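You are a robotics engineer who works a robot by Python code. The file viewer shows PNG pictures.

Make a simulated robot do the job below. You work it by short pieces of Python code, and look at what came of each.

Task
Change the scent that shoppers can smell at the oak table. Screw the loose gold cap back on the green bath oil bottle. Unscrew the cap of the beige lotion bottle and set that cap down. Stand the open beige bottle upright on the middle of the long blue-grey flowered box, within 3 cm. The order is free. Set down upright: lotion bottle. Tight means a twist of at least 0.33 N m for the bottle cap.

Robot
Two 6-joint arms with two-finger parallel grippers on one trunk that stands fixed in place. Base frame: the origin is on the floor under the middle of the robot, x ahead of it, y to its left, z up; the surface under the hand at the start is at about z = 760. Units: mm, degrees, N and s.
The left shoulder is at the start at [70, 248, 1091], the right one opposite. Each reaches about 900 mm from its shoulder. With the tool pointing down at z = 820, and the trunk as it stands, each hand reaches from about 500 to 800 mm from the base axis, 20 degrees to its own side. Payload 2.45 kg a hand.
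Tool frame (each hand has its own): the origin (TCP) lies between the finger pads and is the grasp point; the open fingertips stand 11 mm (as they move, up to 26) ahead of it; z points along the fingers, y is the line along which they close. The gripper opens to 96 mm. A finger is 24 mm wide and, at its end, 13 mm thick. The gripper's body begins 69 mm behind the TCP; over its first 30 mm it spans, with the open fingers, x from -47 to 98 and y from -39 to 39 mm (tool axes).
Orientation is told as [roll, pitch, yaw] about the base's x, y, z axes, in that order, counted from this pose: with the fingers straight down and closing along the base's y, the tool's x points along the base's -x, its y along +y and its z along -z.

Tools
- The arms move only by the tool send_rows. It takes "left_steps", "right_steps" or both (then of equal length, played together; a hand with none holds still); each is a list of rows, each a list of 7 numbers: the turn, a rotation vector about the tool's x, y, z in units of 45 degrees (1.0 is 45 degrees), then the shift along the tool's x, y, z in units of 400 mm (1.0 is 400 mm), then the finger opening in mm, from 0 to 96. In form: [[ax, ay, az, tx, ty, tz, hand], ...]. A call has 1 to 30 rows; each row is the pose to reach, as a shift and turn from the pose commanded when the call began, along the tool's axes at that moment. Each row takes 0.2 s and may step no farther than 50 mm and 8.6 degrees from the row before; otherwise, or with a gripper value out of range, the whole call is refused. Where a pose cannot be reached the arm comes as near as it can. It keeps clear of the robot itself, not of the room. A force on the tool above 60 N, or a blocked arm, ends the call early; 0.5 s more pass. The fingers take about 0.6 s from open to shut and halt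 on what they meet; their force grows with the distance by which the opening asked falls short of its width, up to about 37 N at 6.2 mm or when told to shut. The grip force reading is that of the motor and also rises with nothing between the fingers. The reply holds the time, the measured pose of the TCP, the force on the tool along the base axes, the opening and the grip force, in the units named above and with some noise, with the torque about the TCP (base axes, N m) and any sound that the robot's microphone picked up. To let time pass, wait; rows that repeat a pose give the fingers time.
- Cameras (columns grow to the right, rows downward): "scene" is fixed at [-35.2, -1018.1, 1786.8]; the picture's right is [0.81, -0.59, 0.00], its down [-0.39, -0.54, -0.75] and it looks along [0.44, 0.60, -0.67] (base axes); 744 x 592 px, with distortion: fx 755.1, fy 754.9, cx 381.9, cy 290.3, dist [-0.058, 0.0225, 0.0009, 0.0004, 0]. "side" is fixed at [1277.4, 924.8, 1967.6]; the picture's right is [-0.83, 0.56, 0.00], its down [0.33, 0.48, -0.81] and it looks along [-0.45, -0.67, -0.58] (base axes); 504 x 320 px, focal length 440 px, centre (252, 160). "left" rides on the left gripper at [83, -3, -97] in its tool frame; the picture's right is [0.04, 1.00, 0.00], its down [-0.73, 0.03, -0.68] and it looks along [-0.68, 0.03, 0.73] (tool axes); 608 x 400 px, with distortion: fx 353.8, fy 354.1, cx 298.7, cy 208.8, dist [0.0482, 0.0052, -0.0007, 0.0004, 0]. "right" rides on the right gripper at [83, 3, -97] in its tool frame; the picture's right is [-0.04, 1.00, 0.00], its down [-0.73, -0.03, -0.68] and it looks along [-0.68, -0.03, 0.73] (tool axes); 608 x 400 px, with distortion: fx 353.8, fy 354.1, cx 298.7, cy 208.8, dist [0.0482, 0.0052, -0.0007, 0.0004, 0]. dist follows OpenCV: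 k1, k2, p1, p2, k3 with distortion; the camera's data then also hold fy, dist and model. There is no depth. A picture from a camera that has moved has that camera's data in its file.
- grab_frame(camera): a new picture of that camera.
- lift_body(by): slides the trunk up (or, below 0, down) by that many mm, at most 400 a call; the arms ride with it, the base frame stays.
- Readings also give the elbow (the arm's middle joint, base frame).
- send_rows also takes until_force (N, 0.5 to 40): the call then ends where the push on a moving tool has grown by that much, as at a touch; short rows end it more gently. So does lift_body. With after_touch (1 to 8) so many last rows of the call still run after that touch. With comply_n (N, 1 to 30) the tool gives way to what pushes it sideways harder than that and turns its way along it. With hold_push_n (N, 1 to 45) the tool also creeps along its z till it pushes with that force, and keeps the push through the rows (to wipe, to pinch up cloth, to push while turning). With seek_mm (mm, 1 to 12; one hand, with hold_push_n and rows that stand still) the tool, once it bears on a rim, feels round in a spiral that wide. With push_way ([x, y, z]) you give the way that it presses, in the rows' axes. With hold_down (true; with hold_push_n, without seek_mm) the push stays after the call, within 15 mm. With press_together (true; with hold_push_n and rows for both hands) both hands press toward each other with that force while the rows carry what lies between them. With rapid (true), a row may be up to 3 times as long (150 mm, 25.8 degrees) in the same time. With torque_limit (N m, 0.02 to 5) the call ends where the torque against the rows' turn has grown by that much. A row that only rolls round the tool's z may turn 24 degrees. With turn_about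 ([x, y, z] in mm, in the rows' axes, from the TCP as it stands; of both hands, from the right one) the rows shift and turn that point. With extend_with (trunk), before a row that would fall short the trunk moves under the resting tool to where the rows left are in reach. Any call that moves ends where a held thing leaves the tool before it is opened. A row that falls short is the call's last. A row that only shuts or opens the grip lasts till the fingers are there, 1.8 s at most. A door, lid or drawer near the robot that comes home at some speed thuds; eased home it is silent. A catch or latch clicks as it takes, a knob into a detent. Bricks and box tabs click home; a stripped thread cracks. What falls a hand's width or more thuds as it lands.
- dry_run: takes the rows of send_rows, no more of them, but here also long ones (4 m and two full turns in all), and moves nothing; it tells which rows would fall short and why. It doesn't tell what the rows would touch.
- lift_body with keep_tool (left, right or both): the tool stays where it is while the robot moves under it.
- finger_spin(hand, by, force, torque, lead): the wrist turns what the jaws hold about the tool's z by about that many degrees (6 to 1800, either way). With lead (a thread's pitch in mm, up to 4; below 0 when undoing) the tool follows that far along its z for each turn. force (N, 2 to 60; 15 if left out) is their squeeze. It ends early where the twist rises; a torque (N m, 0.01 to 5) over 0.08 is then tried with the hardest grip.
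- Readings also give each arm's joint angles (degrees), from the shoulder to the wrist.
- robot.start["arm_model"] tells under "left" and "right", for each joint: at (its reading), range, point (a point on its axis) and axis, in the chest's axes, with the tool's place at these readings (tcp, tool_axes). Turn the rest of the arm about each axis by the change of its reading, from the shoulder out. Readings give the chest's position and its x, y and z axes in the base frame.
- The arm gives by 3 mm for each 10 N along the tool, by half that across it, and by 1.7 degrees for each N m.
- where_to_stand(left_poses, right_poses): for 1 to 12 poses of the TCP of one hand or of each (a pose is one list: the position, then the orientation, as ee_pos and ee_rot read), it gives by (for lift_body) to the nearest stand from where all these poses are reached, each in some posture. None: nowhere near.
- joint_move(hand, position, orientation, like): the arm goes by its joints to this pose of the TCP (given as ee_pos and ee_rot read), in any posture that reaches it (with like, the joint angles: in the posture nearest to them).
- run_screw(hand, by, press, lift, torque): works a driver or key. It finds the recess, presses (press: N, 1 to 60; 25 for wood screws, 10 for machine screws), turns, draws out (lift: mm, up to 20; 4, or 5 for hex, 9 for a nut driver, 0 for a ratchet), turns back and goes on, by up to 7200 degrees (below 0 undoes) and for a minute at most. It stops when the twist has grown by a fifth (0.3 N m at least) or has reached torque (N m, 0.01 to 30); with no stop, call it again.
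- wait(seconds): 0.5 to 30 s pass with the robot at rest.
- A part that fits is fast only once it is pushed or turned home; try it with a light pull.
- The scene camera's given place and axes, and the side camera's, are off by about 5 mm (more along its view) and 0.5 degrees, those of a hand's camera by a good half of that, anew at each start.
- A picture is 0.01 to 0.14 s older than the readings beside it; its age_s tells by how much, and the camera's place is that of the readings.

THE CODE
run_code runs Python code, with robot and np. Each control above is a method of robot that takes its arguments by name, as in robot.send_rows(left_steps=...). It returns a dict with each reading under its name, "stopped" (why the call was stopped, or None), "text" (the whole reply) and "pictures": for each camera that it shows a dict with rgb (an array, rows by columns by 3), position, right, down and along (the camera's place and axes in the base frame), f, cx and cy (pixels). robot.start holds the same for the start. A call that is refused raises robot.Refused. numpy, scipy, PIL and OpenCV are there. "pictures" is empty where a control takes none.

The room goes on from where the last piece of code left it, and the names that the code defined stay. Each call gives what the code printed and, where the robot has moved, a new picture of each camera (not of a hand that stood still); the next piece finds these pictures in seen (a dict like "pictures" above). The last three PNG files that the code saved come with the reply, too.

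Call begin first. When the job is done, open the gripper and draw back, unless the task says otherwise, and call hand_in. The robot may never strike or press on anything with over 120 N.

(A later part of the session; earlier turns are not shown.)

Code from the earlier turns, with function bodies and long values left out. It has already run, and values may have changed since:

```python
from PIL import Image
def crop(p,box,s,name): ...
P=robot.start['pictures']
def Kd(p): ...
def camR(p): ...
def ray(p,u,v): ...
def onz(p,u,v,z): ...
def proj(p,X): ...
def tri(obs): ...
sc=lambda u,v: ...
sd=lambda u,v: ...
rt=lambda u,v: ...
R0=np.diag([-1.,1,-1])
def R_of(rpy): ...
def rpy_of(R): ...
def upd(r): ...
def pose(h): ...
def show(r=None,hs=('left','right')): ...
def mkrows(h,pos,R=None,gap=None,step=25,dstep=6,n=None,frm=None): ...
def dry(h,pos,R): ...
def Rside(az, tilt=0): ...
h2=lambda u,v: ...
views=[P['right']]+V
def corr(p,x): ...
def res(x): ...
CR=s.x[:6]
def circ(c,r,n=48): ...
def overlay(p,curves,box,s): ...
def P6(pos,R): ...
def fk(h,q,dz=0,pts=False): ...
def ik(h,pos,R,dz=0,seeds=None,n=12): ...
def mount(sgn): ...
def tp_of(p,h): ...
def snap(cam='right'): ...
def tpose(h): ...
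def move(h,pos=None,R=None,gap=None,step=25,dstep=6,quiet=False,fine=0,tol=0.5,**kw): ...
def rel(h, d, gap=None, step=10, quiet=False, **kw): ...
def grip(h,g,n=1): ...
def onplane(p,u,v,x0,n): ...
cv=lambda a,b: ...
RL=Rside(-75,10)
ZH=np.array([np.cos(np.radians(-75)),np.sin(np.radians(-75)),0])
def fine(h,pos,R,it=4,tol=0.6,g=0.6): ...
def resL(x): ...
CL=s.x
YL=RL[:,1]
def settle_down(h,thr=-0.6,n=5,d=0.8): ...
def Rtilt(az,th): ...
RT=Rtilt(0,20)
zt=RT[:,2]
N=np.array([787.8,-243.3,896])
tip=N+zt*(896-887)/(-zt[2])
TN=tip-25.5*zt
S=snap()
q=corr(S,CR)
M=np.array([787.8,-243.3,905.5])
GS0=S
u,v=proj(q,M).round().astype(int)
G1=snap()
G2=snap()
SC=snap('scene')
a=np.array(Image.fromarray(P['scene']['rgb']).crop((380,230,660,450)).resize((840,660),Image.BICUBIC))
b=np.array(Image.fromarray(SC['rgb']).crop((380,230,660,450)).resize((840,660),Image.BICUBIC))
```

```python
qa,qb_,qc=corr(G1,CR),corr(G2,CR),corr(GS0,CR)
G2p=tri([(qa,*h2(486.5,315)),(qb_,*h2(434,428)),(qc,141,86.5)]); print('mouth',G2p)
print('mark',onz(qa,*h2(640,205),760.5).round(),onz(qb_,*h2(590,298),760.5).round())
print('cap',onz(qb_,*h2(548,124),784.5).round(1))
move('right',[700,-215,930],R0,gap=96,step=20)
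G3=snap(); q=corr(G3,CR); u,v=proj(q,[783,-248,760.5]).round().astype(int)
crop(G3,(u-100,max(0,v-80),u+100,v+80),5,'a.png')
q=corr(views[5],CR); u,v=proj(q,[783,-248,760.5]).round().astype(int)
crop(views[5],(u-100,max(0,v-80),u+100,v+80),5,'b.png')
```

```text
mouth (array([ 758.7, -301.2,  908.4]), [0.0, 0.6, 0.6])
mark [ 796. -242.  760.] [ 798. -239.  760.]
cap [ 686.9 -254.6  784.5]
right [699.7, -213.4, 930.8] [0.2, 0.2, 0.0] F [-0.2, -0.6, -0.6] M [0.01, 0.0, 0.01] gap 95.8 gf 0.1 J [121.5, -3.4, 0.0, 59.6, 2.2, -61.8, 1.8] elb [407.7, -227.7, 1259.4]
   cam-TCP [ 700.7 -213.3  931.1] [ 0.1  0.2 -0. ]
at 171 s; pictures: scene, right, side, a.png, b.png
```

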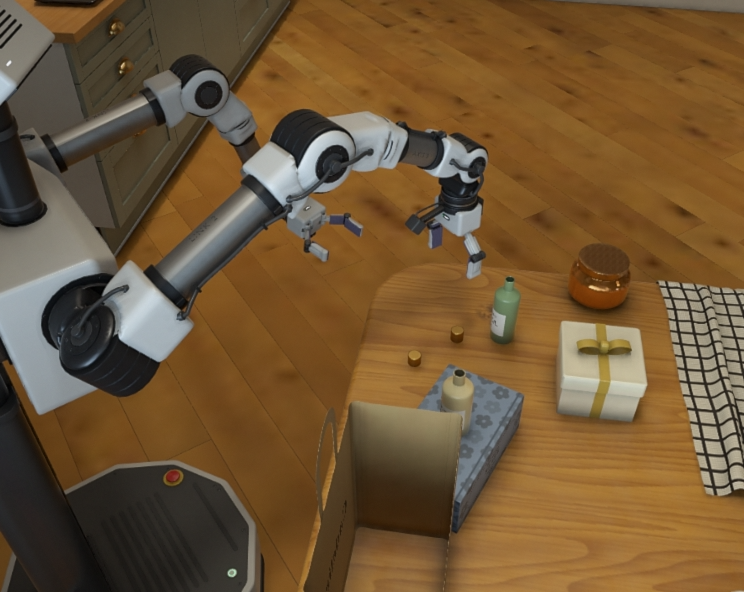

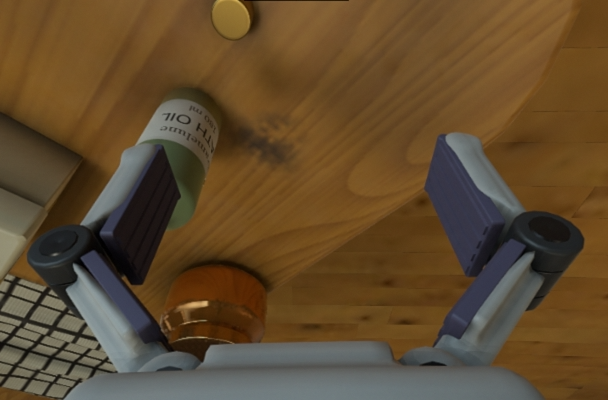

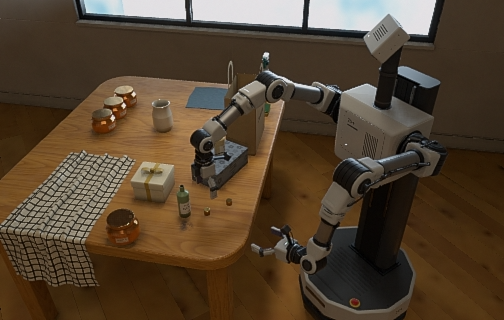

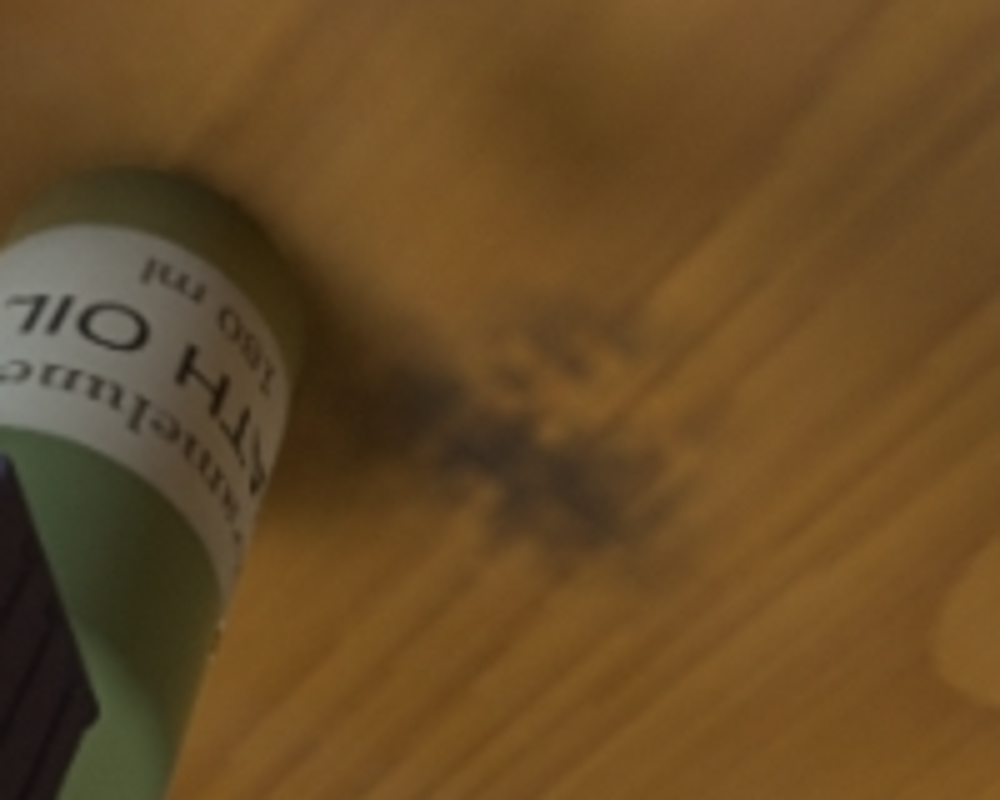

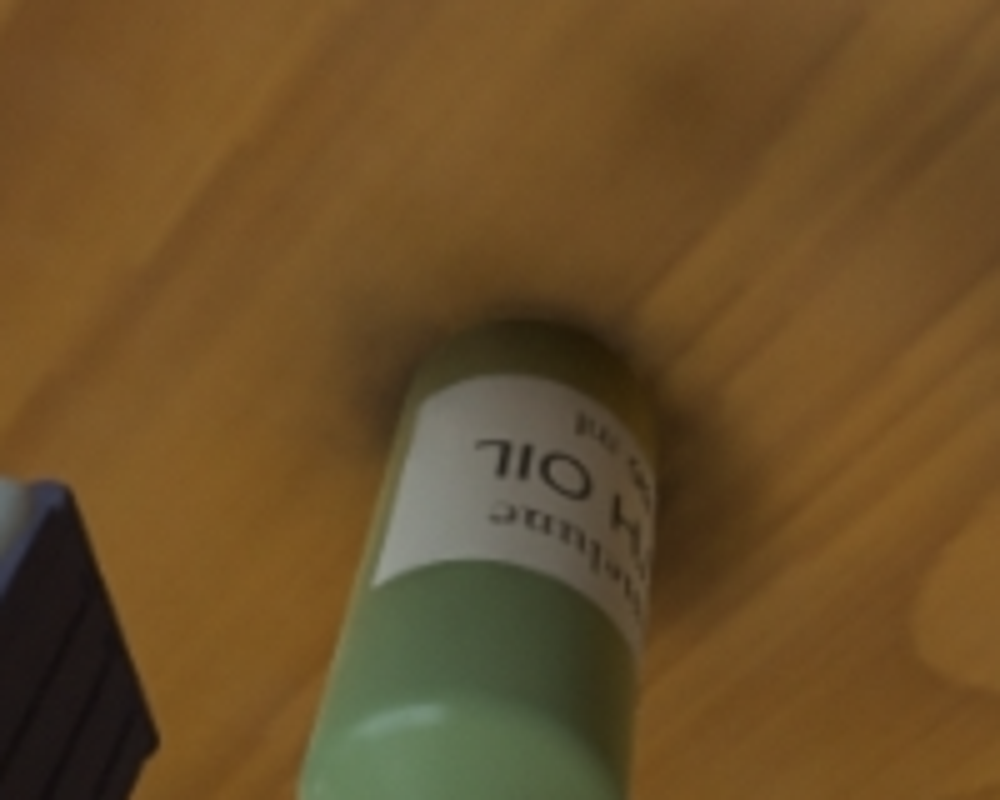

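```python
move('right',[700,-260,990],RT,gap=46,step=20)
N=np.array([759.5,-301.7,897]); tip=N+zt*(897-888)/(-zt[2]); TN=tip-25.5*zt; print(TN)
move('right',TN-60*zt,RT,step=18)
move('right',TN-35*zt,RT,step=10); fine('right',TN-35*zt,RT,it=2)
S=snap(); q=corr(S,CR); M=np.array([759.5,-301.7,907]); GS1=S
u,v=proj(q,M).round().astype(int)
Image.fromarray(overlay(q,[circ(M,9),circ(M-[0,0,22],9)],(u-80,v-100,u+80,v+60),6)).save('a.png')
```

```text
right [698.3, -262.0, 988.0] [0.1, -20.5, 0.0] F [-0.4, 0.6, 0.2] M [0.01, 0.0, 0.0] gap 45.3 gf 0.0 J [136.7, 1.8, 0.0, 82.6, -1.3, -33.4, -0.5] elb [350.4, -259.4, 1344.7]
   cam-TCP [ 698.2 -261.8  987.8] [  0.1 -20.4   0.1]
[ 754.05421845 -301.7         911.96216183]
right [733.8, -302.9, 969.4] [0.1, -20.1, 0.0] F [-0.2, 0.1, 0.7] M [0.01, 0.0, 0.01] gap 45.3 gf 0.1 J [129.8, 6.3, 0.0, 71.8, -3.2, -37.6, -3.4] elb [381.1, -289.6, 1306.7]
   cam-TCP [ 733.  -303.2  969.9] [  0.1 -20.    0. ]
right [741.2, -300.4, 942.7] [-0.3, -19.6, 0.1] F [0.3, -0.4, 0.9] M [0.01, 0.02, 0.03] gap 45.3 gf 0.0 J [126.2, 5.7, 0.0, 69.5, -3.1, -36.7, -3.1] elb [391.6, -287.5, 1285.4]
   cam-TCP [ 743.  -300.   942.7] [ -0.2 -19.6   0.1]
right fine [ 743.2 -299.9  946.2] [ -0.1 -20.2   0. ] F [0.6, 0.4, -1.2]
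at 176 s; pictures: scene, right, side, a.png
```

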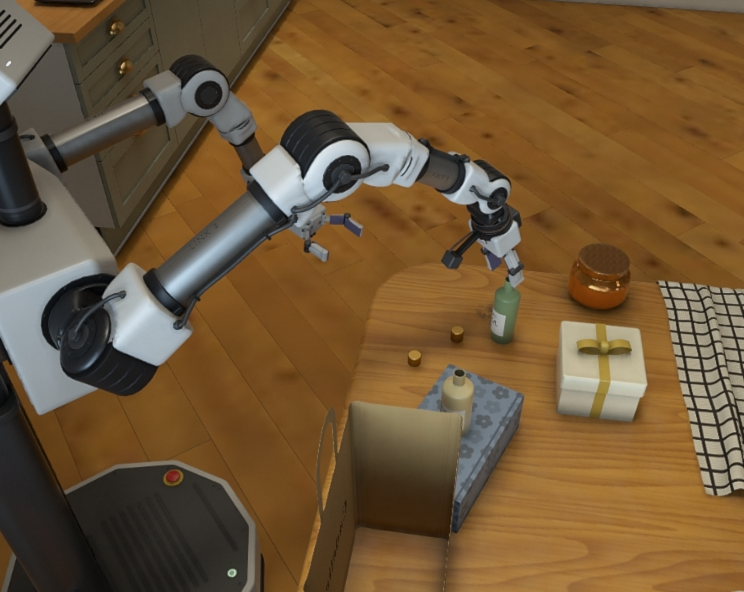

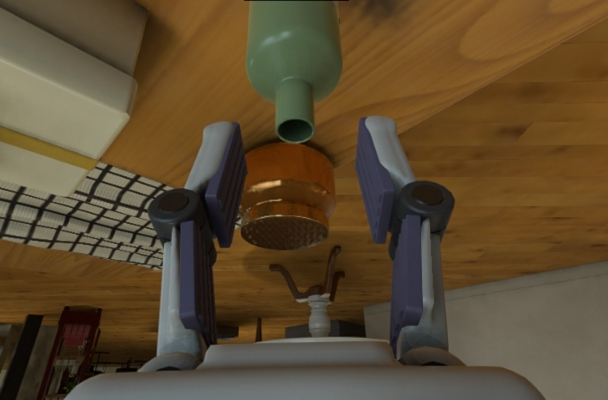

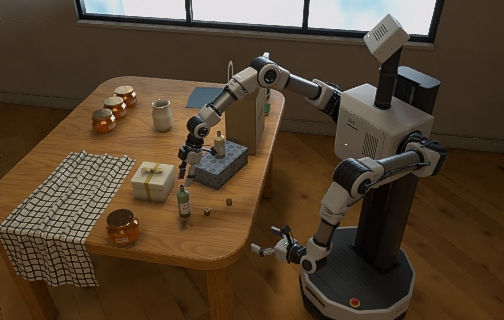

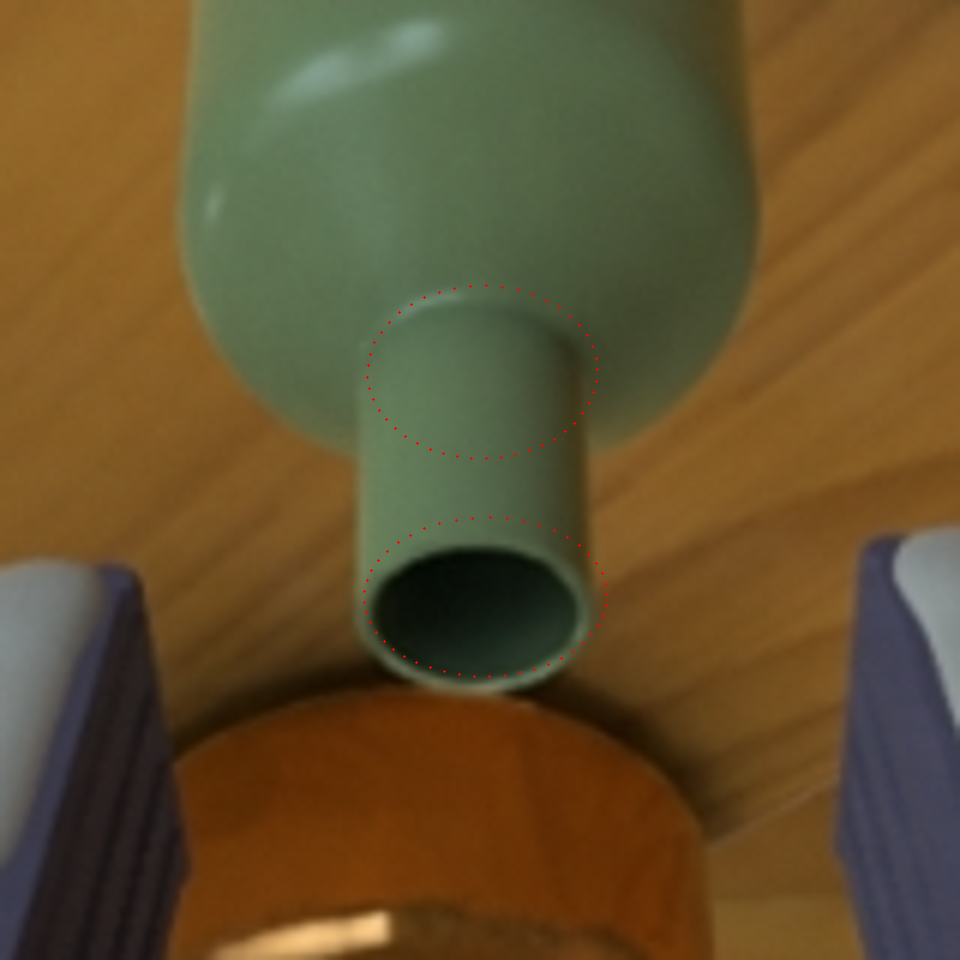

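```python
GS1uv=(u-80+(475+.5)/6-.5,v-100+(614+.5)/6-.5)
print(tri([(qa,*h2(486.5,315)),(qb_,*h2(434,428)),(qc,141,86.5),(q,*GS1uv)]))
TN=TN+[0.3,-0.8,0.8]
move('right',TN,RT,step=8); fine('right',TN,RT,it=3)
grip('right',26); grip('right',0,2)
PG,RG=tpose('right'); print(PG)
rel('right',[0,0,45],step=9)
```

```text
(array([ 759.9, -301.9,  907.3]), [0.5, 0.6, 0.7, 0.8])
right [752.8, -303.8, 912.8] [0.0, -20.0, 0.0] F [0.2, 0.6, -0.4] M [0.0, 0.0, -0.01] gap 45.3 gf 0.1 J [122.1, 6.0, 0.0, 67.0, -2.3, -34.7, -4.1] elb [402.6, -286.3, 1263.9]
   cam-TCP [ 752.1 -304.   912.8] [ -0.1 -20.    0.1]
right fine [ 755.1 -301.5  913.5] [  0.  -20.    0.1] F [-0.1, 1.0, -0.1]
right [754.4, -303.2, 911.7] [0.0, -20.0, 0.0] F [-0.3, -0.9, 0.7] M [-0.01, -0.01, 0.0] gap 25.6 gf 0.0 J [121.6, 5.9, 0.0, 65.7, -2.0, -35.5, -4.2] elb [405.6, -285.1, 1260.1]
right [754.3, -303.2, 911.6] [-0.1, -19.9, 0.0] F [-0.4, -1.2, 0.4] M [-0.02, 0.01, -0.05] gap 17.4 gf 37.0 J [121.7, 5.9, 0.0, 65.8, -2.1, -35.6, -4.1] elb [402.6, -287.8, 1260.1]
[ 755.5321516  -302.72802039  912.53653081]
right [754.6, -305.0, 956.5] [0.0, -19.9, 0.0] F [0.3, -0.5, -0.9] M [0.04, 0.01, 0.03] gap 17.4 gf 37.6 J [125.4, 6.0, 0.0, 64.9, -2.4, -40.2, -4.0] elb [395.9, -288.5, 1283.3]
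   cam-TCP [ 754.6 -304.3  957.2] [  0.  -19.8   0. ]
at 182 s; pictures: scene, right, side
```

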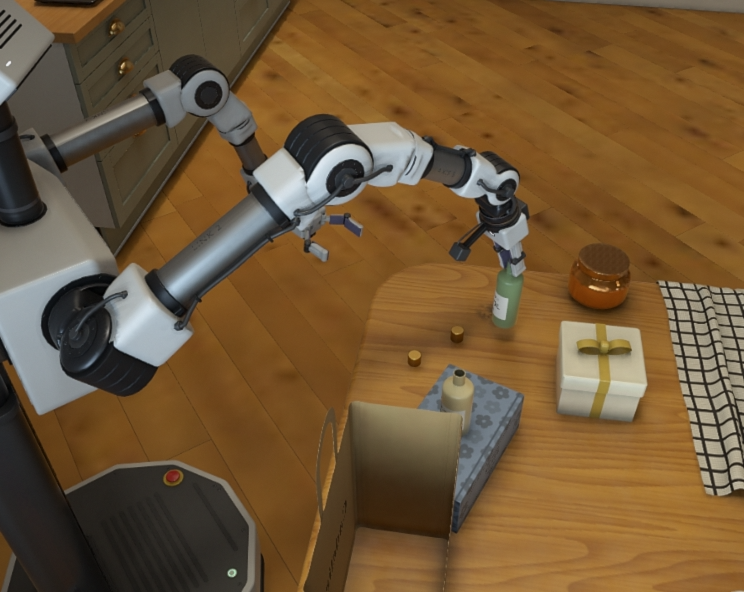

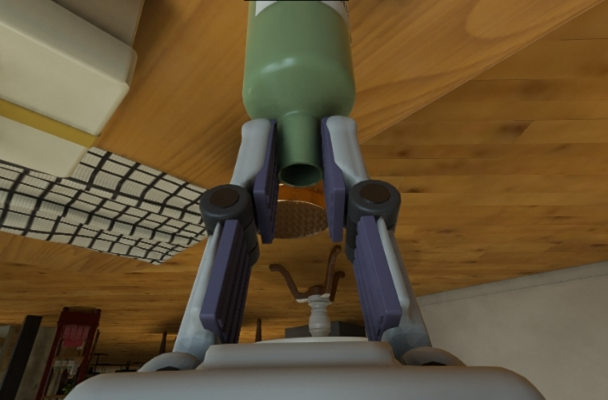

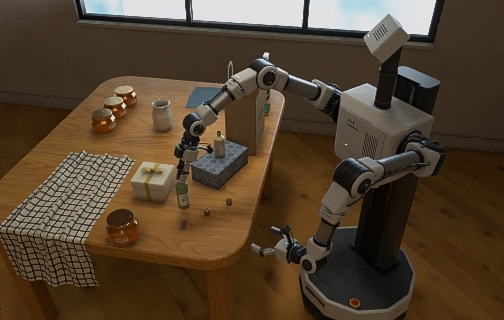

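```python
move('right',[740,-190,957],RT,step=16)
move('right',[656,-119,950],RT,step=16)
move('right',[656,-119,923],RT,step=9); fine('right',[656,-119,921],RT,it=2)
r=rel('right',[0,0,-14],step=2,until_force=2.5)
settle_down('right',thr=-0.4,n=4)
print(tpose('right')[0])
```

```text
right [739.9, -188.0, 957.3] [-0.1, -19.9, 0.0] F [0.1, 0.4, -1.4] M [-0.04, -0.01, -0.01] gap 17.4 gf 36.7 J [127.8, -6.7, 0.0, 69.8, 3.2, -37.7, 3.9] elb [383.7, -206.2, 1297.9]
   cam-TCP [ 739.6 -186.9  959. ] [ -0.1 -19.8   0. ]
right [668.0, -126.8, 950.4] [0.3, -20.3, -0.2] F [-0.2, -0.4, -1.7] M [0.03, 0.01, -0.04] gap 17.4 gf 37.2 J [136.8, -16.7, 0.0, 88.5, 16.4, -27.6, 0.6] elb [339.5, -141.8, 1330.2]
   cam-TCP [ 667.8 -128.   949.7] [  0.2 -20.3  -0.1]
right [666.2, -127.2, 946.9] [0.3, -20.3, -0.2] F [0.3, -0.5, -2.0] M [-0.01, -0.03, 0.04] gap 17.4 gf 36.6 J [136.7, -16.9, 0.0, 88.9, 16.7, -27.2, 0.4] elb [337.8, -137.4, 1331.0]
   cam-TCP [ 667.4 -125.8  947.2] [  0.2 -20.4  -0.1]
right fine [ 667.4 -125.8  947.3] [  0.2 -20.4  -0.1] F [0.5, 0.0, -1.7]
right [665.7, -127.6, 932.6] [0.3, -20.3, -0.2] F [-0.6, -0.1, -1.6] M [0.0, 0.02, 0.0] gap 17.4 gf 36.6 J [135.5, -16.9, 0.0, 89.7, 17.3, -25.3, -0.1] elb [344.6, -138.4, 1323.8]
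   cam-TCP [ 667.4 -126.9  933.9] [  0.3 -20.3  -0.2]
[664.2, -127.6, 931.0] [-0.3, -0.8, -2.9]
[664.2, -127.5, 930.6] [0.6, 0.0, -0.4]
[664.7, -126.9, 929.4] [0.9, 0.3, -1.7]
[666.1, -126.1, 928.7] [0.1, 0.9, -1.3]
[ 666.95676492 -126.69598204  929.06213572]
at 193 s; pictures: scene, right, side
```

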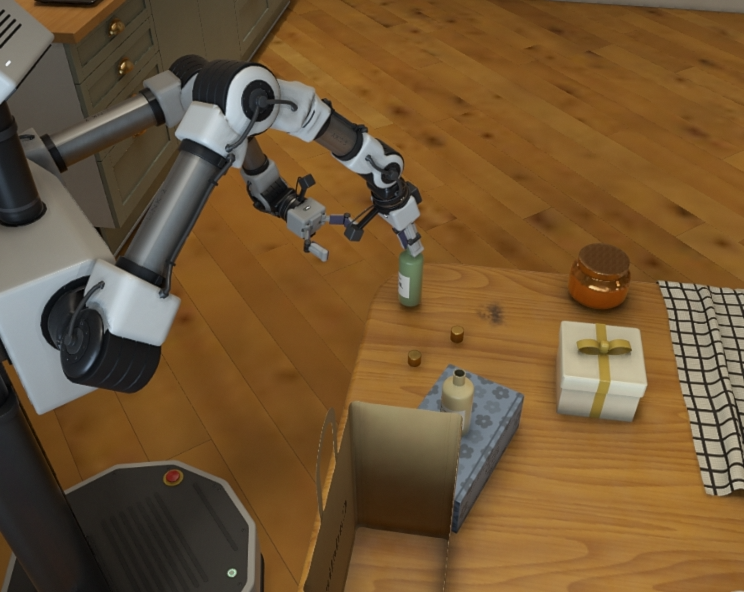

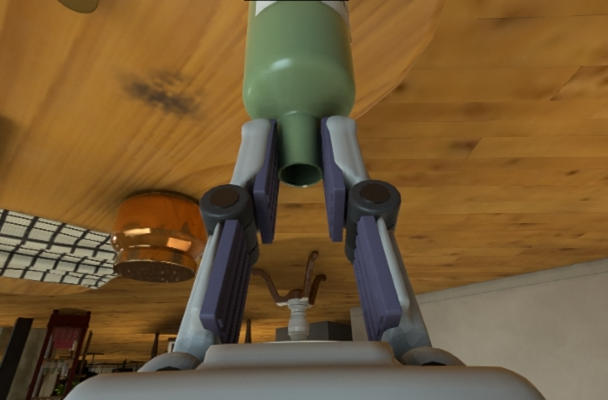

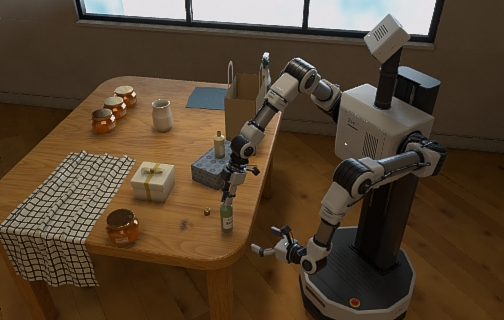

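```python
print(dry('right',[656,-119,921],RT)[:400])
print(ik('left',np.array([670,-127,816]),RL,0,seeds=[[97,-10,66,116,-66,29]]),ik('right',np.array([672,-127,920]),R0,0,seeds=[[125,-5,60,0,-60,0]]))
r=rel('right',[0,0,-24],step=2,until_force=2.5)
print(r['text'][-300:])
```

```text
right hand would fall short: row 1 (row 1: the arm would meet the robot's body; short by 13.0 mm and 0.0 degrees; the last pose is in reach with the trunk moved by 100.0 mm; with extend_with the robot looks for a place from which the rows are in reach)
[array([ 95., -19.,   0.,  62., 114., -65.,  32.])] [array([123., -13.,   0.,  65.,   8., -58.,   7.])]
STOPPED: stopped in row 11 (right hand): the force on the tool changed by as much as was asked; the commanded pose now lies on the row's line, as far along as the tool got
right [665.5, -128.0, 913.6] [0.3, -20.3, -0.2] F [1.0, -0.3, -2.0] M [0.01, 0.01, -0.02] gap 17.4 gf 36.7 J [133.4, -17.0, 0.0, 89.8, 17.4, -23.0, -0.2] elb [351.3, -138.2, 1315.7]
   cam-TCP [ 665.1 -127.2  912.8] [  0.1 -20.3  -0.2]
n, up): [-575.0, 265.0]
chest position: [3.8, -0.0, 1090.1]
chest axes: [[1.0, 0.0, -0.0046], [0.0, 1.0, -0.0004], [0.0046, 0.0004, 1.0]]
stopped in row 11 (right hand): the force on the tool changed by as much as was asked; the commanded pose now lies on the row's line, as far along as the tool got
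at 196 s; pictures: scene, right, side
```

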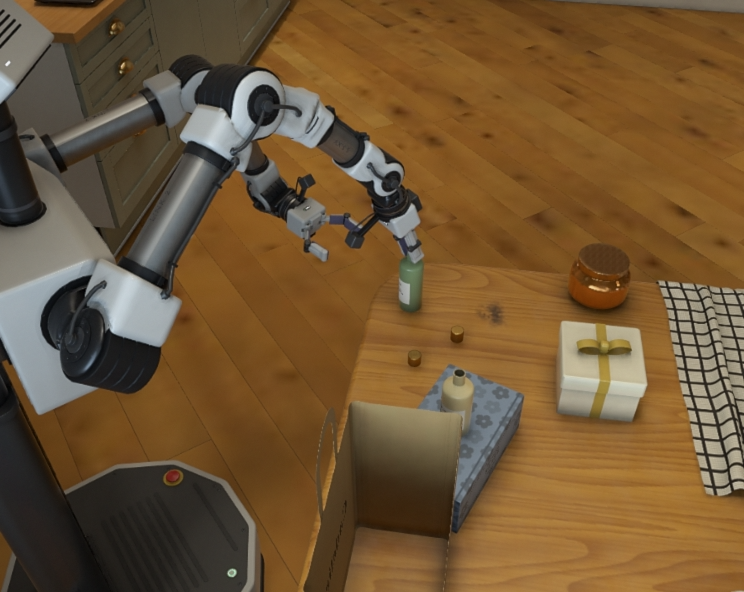

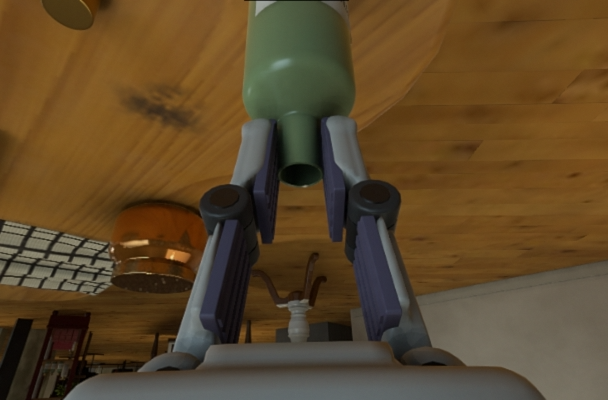

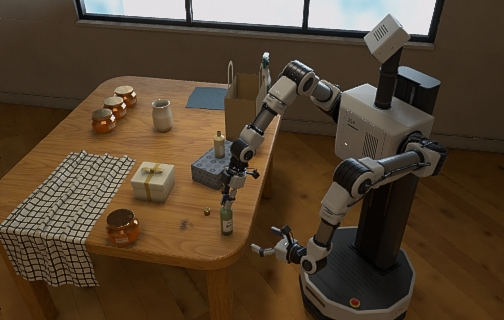

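```python
settle_down('right',thr=-0.4,n=4)
grip('right',26); grip('right',50)
move('right',[671,-127,955],Rtilt(0,12),step=10)
move('right',[671,-127,950],R0,step=10); fine('right',[671,-127,948],R0,it=2)
S=snap(); q=corr(S,CR); M=np.array([670.5,-127,907.3]); GW1=S
u,v=proj(q,M).round().astype(int)
Image.fromarray(overlay(q,[circ(M,8.7),circ(M-[0,0,22],8.7)],(u-80,v-100,u+80,v+60),6)).save('a.png')
```

```text
[665.6, -128.0, 913.6] [0.8, 0.6, -0.4]
[663.7, -126.6, 913.2] [1.9, -0.6, 1.8]
right [663.5, -126.3, 913.3] [-0.1, -20.4, 0.0] F [-1.0, -0.2, -1.1] M [-0.05, 0.0, 0.01] gap 26.2 gf 0.0 J [133.5, -17.4, 0.0, 90.0, 17.2, -22.8, 0.1] elb [351.6, -137.1, 1314.2]
right [664.4, -127.4, 913.7] [-0.1, -20.3, 0.0] F [0.2, -0.3, 0.1] M [-0.01, -0.04, -0.03] gap 49.8 gf 0.1 J [133.4, -17.3, 0.0, 89.8, 16.9, -23.0, 0.4] elb [351.4, -136.8, 1312.2]
right [670.3, -127.8, 953.2] [0.1, -12.0, -0.1] F [0.3, 0.1, 0.0] M [0.01, -0.01, -0.01] gap 50.0 gf 0.1 J [133.8, -15.0, 0.0, 80.0, 12.2, -41.0, 3.8] elb [354.9, -152.1, 1319.7]
   cam-TCP [ 670.9 -126.8  953.6] [  0.2 -12.1  -0.2]
right [669.2, -128.6, 949.2] [0.1, 0.0, -0.2] F [-0.1, 0.3, -0.2] M [0.01, 0.03, -0.01] gap 50.0 gf 0.0 J [127.2, -13.1, 0.0, 66.4, 9.0, -60.1, 6.1] elb [380.3, -159.8, 1288.8]
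   cam-TCP [ 671.9 -128.1  949.8] [-0.   0.  -0.1]
right fine [ 670.4 -126.5  948.5] [-0.1 -0.  -0.1] F [-0.4, -0.1, 0.6]
at 203 s; pictures: scene, right, side, a.png
```

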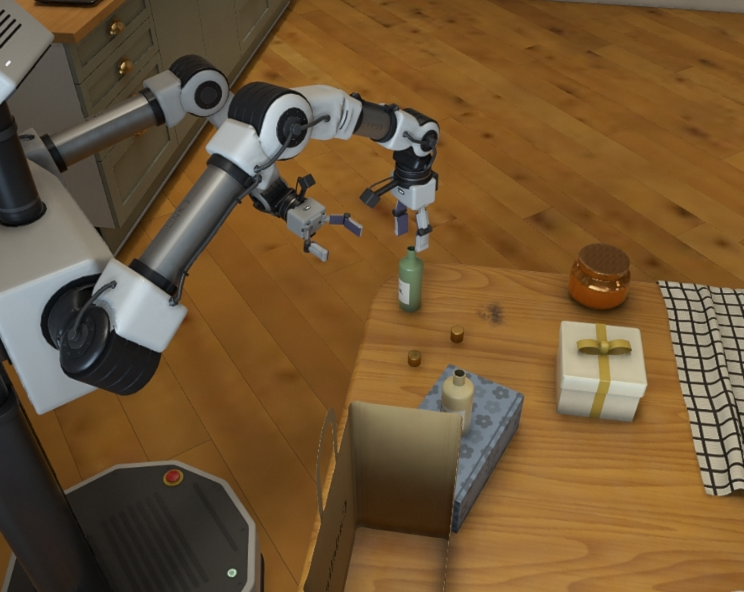

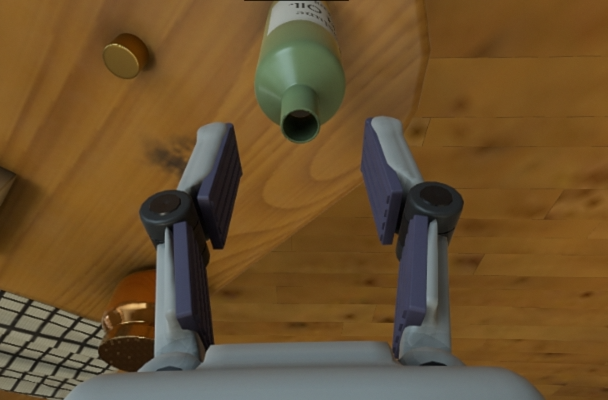

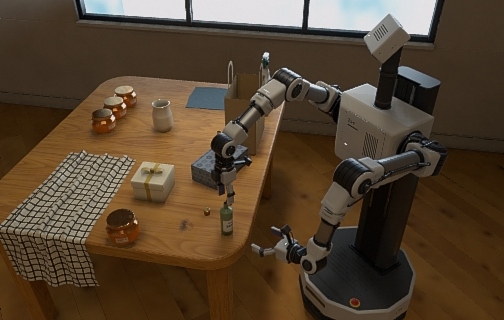

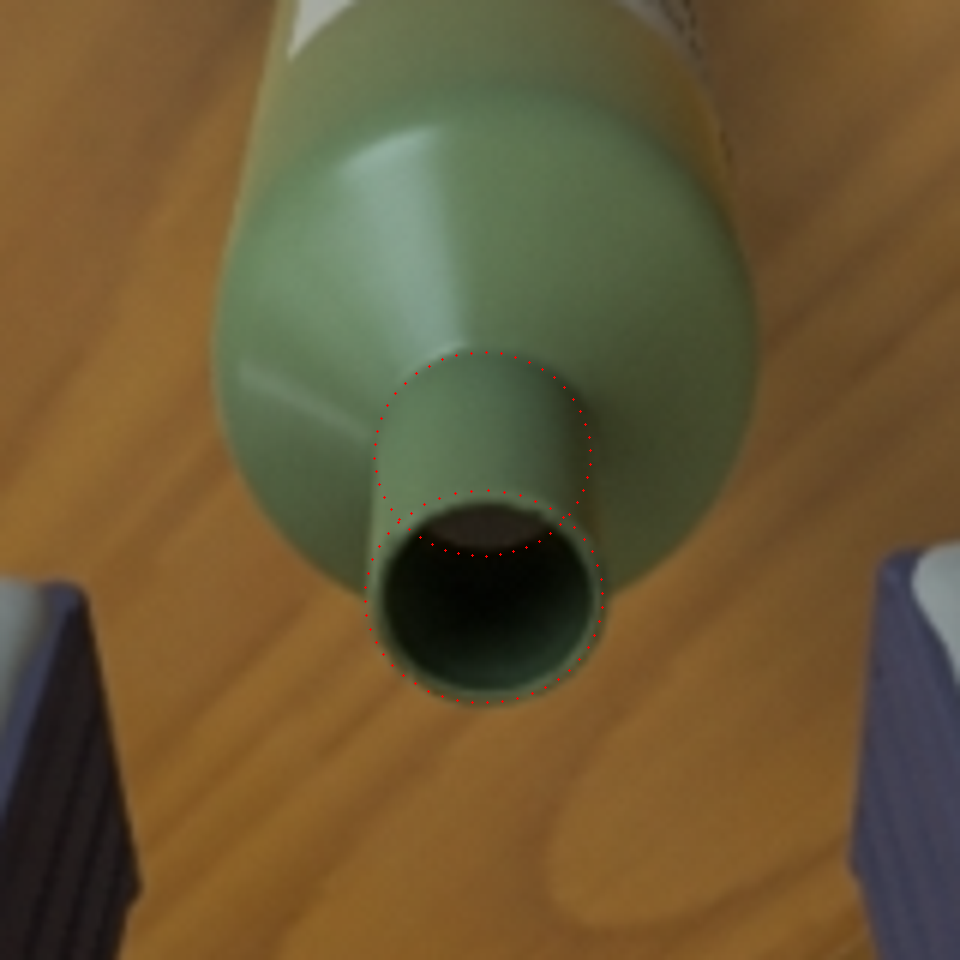

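```python
Gw=np.array([668.1,-126.])
move('left',np.r_[Gw,828]-70*ZH,RL,step=15)
L3=snap('left')
move('left',np.r_[Gw,824],RL,step=10); fine('left',np.r_[Gw,824],RL,it=3)
grip('left',62)
L2=snap('left'); p2,R2=L2['tcp']; print(p2)
Image.fromarray(overlay(corr(L2,CL),[circ(p2,23)],(150,0,450,300),4)).save('a.png')
```

```text
left [651.0, -60.3, 828.0] [1.5, 79.9, 106.3] F [0.5, 0.6, 0.7] M [0.03, 0.0, 0.0] gap 96.0 gf 0.1 J [101.9, -13.3, 0.0, 76.2, 112.3, -71.5, 24.9] elb [436.3, 162.8, 1134.1]
   cam-TCP [651.1 -59.6 828.2] [  1.6  80.1 106.4]
left [667.7, -125.0, 823.9] [-1.1, 79.9, 104.1] F [0.1, -0.3, -0.3] M [0.04, -0.01, -0.02] gap 96.0 gf 0.0 J [98.2, -19.5, 0.0, 65.5, 116.1, -65.7, 30.0] elb [424.9, 121.5, 1110.0]
   cam-TCP [ 667.2 -127.   824.6] [ -1.3  80.  103.8]
left fine [ 668.2 -126.6  823.8] [  0.9  80.  105.9] F [0.5, -0.7, 0.4]
left [669.4, -125.6, 825.2] [0.9, 79.9, 105.8] F [-0.8, -0.7, 0.4] M [0.02, 0.03, 0.01] gap 62.1 gf 0.1 J [98.1, -19.3, 0.0, 65.1, 115.6, -65.7, 30.7] elb [425.3, 124.7, 1111.0]
[ 668.33264516 -126.59363964  825.66733538]
at 209 s; pictures: scene, left, side, a.png
```

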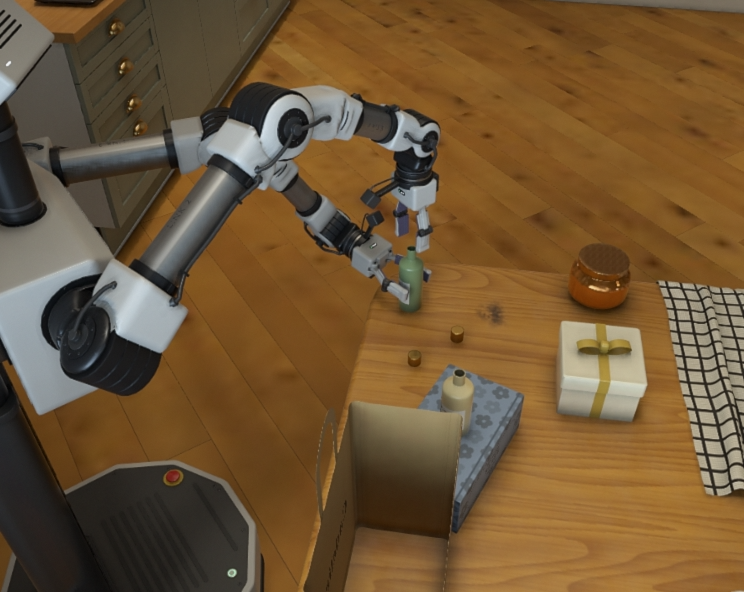

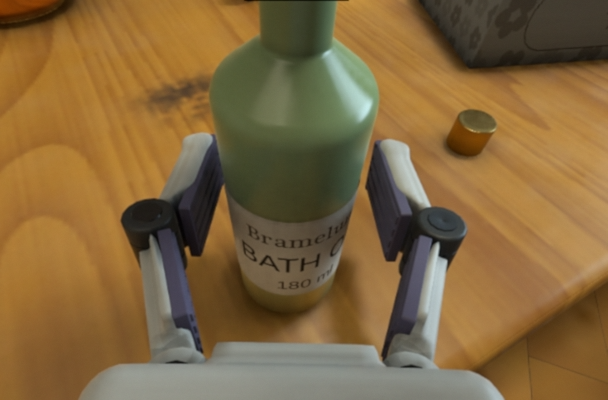

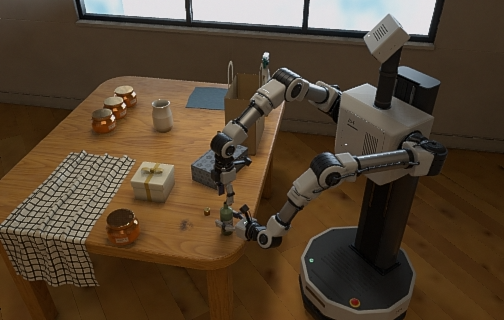

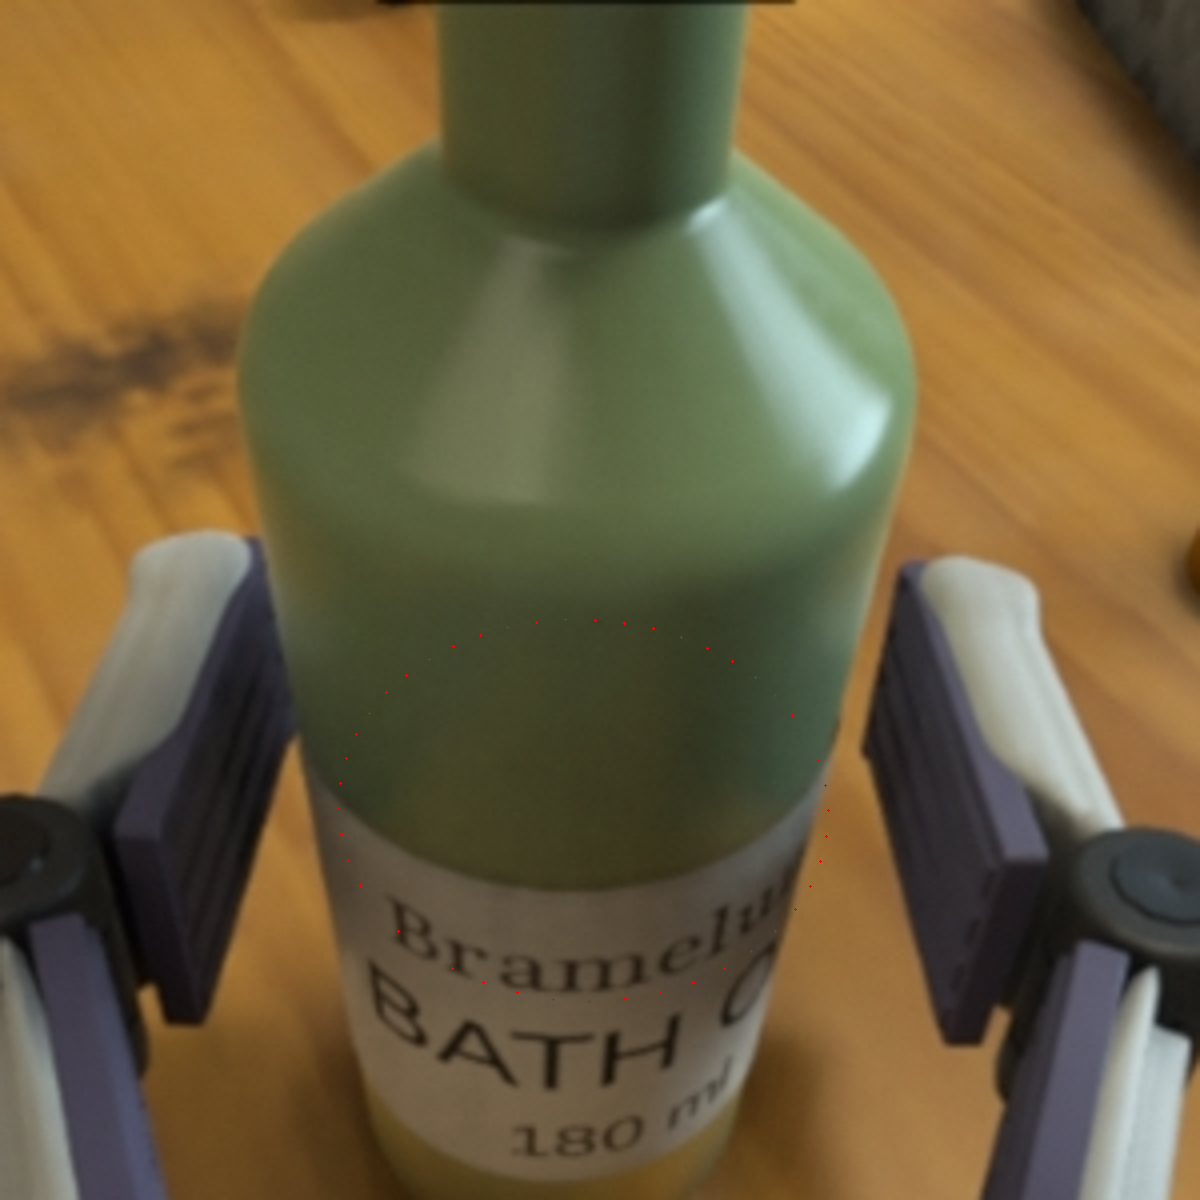

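```python
rel('left',-1.7*YL)
grip('left',54); grip('left',0,2)
GW2=snap()
move('right',[675,-150,975],R0,step=15)
move('right',[686.5,-255.5,900],R0,step=20)
move('right',[686.5,-255.5,825],R0,step=15); fine('right',[686.5,-255.5,822],R0,it=2)
S=snap(); q=corr(S,CR); M=np.array([686.5,-255.5,784.5])
u,v=proj(q,M).round().astype(int)
Image.fromarray(overlay(q,[circ(M,12.2),circ(M-[0,0,24],12.2)],(u-80,v-100,u+80,v+60),6)).save('a.png')
```

```text
left [670.4, -125.5, 823.6] [1.1, 79.9, 106.1] F [0.6, 0.5, 0.5] M [0.01, -0.01, -0.04] gap 62.1 gf 0.1 J [97.7, -19.2, 0.0, 64.3, 115.2, -65.5, 31.2] elb [425.2, 124.9, 1108.0]
   cam-TCP [ 669.7 -127.5  824.1] [  1.4  79.9 106.4]
left [670.0, -126.8, 823.6] [1.4, 79.9, 106.4] F [0.0, -0.1, -0.6] M [0.01, 0.01, 0.01] gap 54.1 gf 0.0 J [97.7, -19.2, 0.0, 64.2, 115.2, -65.4, 31.3] elb [425.1, 123.2, 1109.0]
left [670.1, -126.4, 823.4] [0.7, 80.0, 105.7] F [-0.2, 1.0, 1.3] M [0.09, 0.03, 0.02] gap 45.2 gf 36.5 J [97.6, -19.2, 0.0, 64.1, 115.2, -65.5, 31.1] elb [425.1, 123.2, 1109.0]
right [672.1, -150.3, 973.3] [0.2, -0.1, -0.2] F [-0.3, -0.7, 0.6] M [-0.01, 0.01, -0.03] gap 50.0 gf 0.0 J [128.8, -10.5, 0.0, 65.6, 7.4, -62.6, 4.9] elb [374.8, -178.7, 1296.9]
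   cam-TCP [ 674.1 -151.4  973.6] [ 0.1 -0.1 -0.1]
right [688.3, -255.8, 899.1] [0.2, 0.1, 0.4] F [-0.1, -0.2, -1.0] M [-0.01, 0.03, 0.0] gap 50.0 gf 0.1 J [121.1, 0.9, 0.0, 65.0, -0.3, -55.9, -1.0] elb [409.5, -257.8, 1259.8]
   cam-TCP [ 689.6 -255.4  899.5] [0.2 0.2 0.5]
right [683.6, -255.9, 826.5] [0.0, 0.1, -0.1] F [0.2, 0.0, -0.8] M [0.04, -0.03, 0.03] gap 50.0 gf 0.0 J [114.7, 0.7, 0.0, 65.8, -0.4, -48.6, -0.3] elb [424.4, -252.8, 1218.7]
   cam-TCP [ 685.7 -255.8  826.9] [ 0.1  0.  -0.1]
right fine [ 685.2 -254.   823.5] [ 0.1 -0.  -0. ] F [0.3, 0.2, 0.3]
at 217 s; pictures: scene, right, left, side, a.png
```

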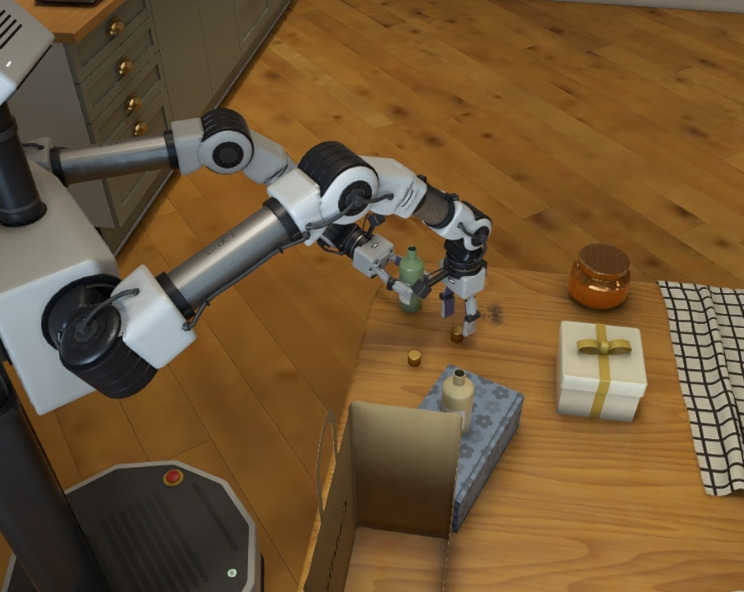

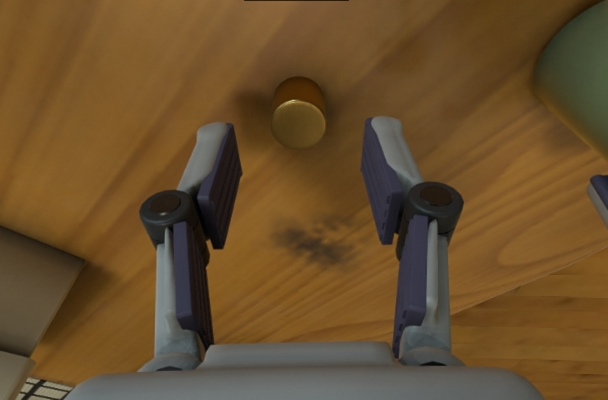

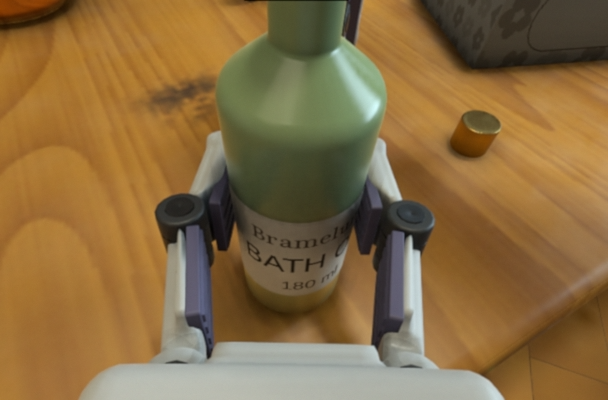

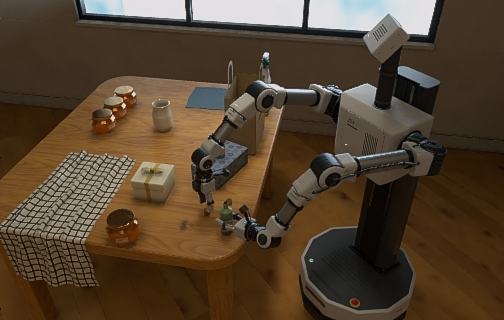

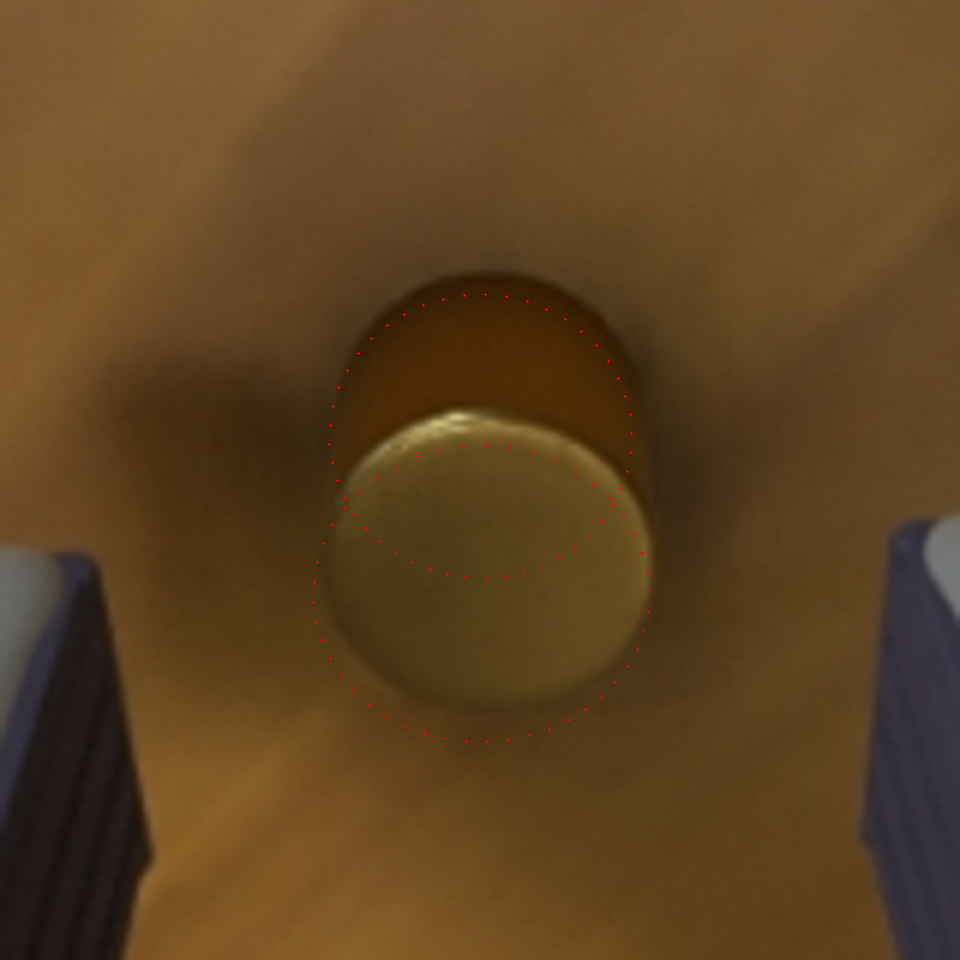

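```python
Cp=np.array([684.3,-254.8])
move('right',[*Cp,791.5],R0,step=8); fine('right',[*Cp,791.5],R0,it=4)
grip('right',32); grip('right',0,2)
S=snap(); q=corr(S,CR); PC,RCg=S['tcp']; print(PC,rpy_of(RCg)); CG=S
M=np.r_[Cp,783.5]
u,v=proj(q,M).round().astype(int)
Image.fromarray(overlay(q,[circ(M,12.3),circ(M-[0,0,23],12.3)],(u-80,v-100,u+80,v+60),6)).save('a.png')
```

```text
right [682.1, -257.5, 789.0] [0.0, 0.0, -0.1] F [1.3, -0.3, -0.6] M [0.01, 0.0, 0.05] gap 50.0 gf 0.1 J [110.6, 1.0, 0.0, 64.6, -0.4, -45.7, -0.5] elb [432.5, -255.5, 1190.3]
   cam-TCP [ 683.9 -257.7  790.6] [ 0.1 -0.1  0. ]
right fine [ 684.4 -254.3  791.3] [-0.2  0.  -0.1] F [-0.1, 0.5, -1.0]
right [684.2, -255.2, 791.1] [0.1, -0.1, -0.1] F [0.9, 0.0, 0.3] M [0.01, 0.02, -0.01] gap 32.0 gf 0.1 J [110.6, 0.8, 0.0, 64.3, -0.4, -46.0, -0.4] elb [431.5, -255.0, 1191.2]
right [684.1, -255.0, 790.9] [0.1, 0.0, 0.0] F [-0.7, 0.2, -0.1] M [0.03, 0.02, -0.03] gap 25.5 gf 36.9 J [110.6, 0.7, 0.0, 64.2, -0.3, -46.1, -0.4] elb [431.5, -255.0, 1191.2]
[ 683.57122144 -255.08572863  791.14889005] [ 0.06967775  0.0325719  -0.11926649]
at 222 s; pictures: scene, right, side, a.png
```

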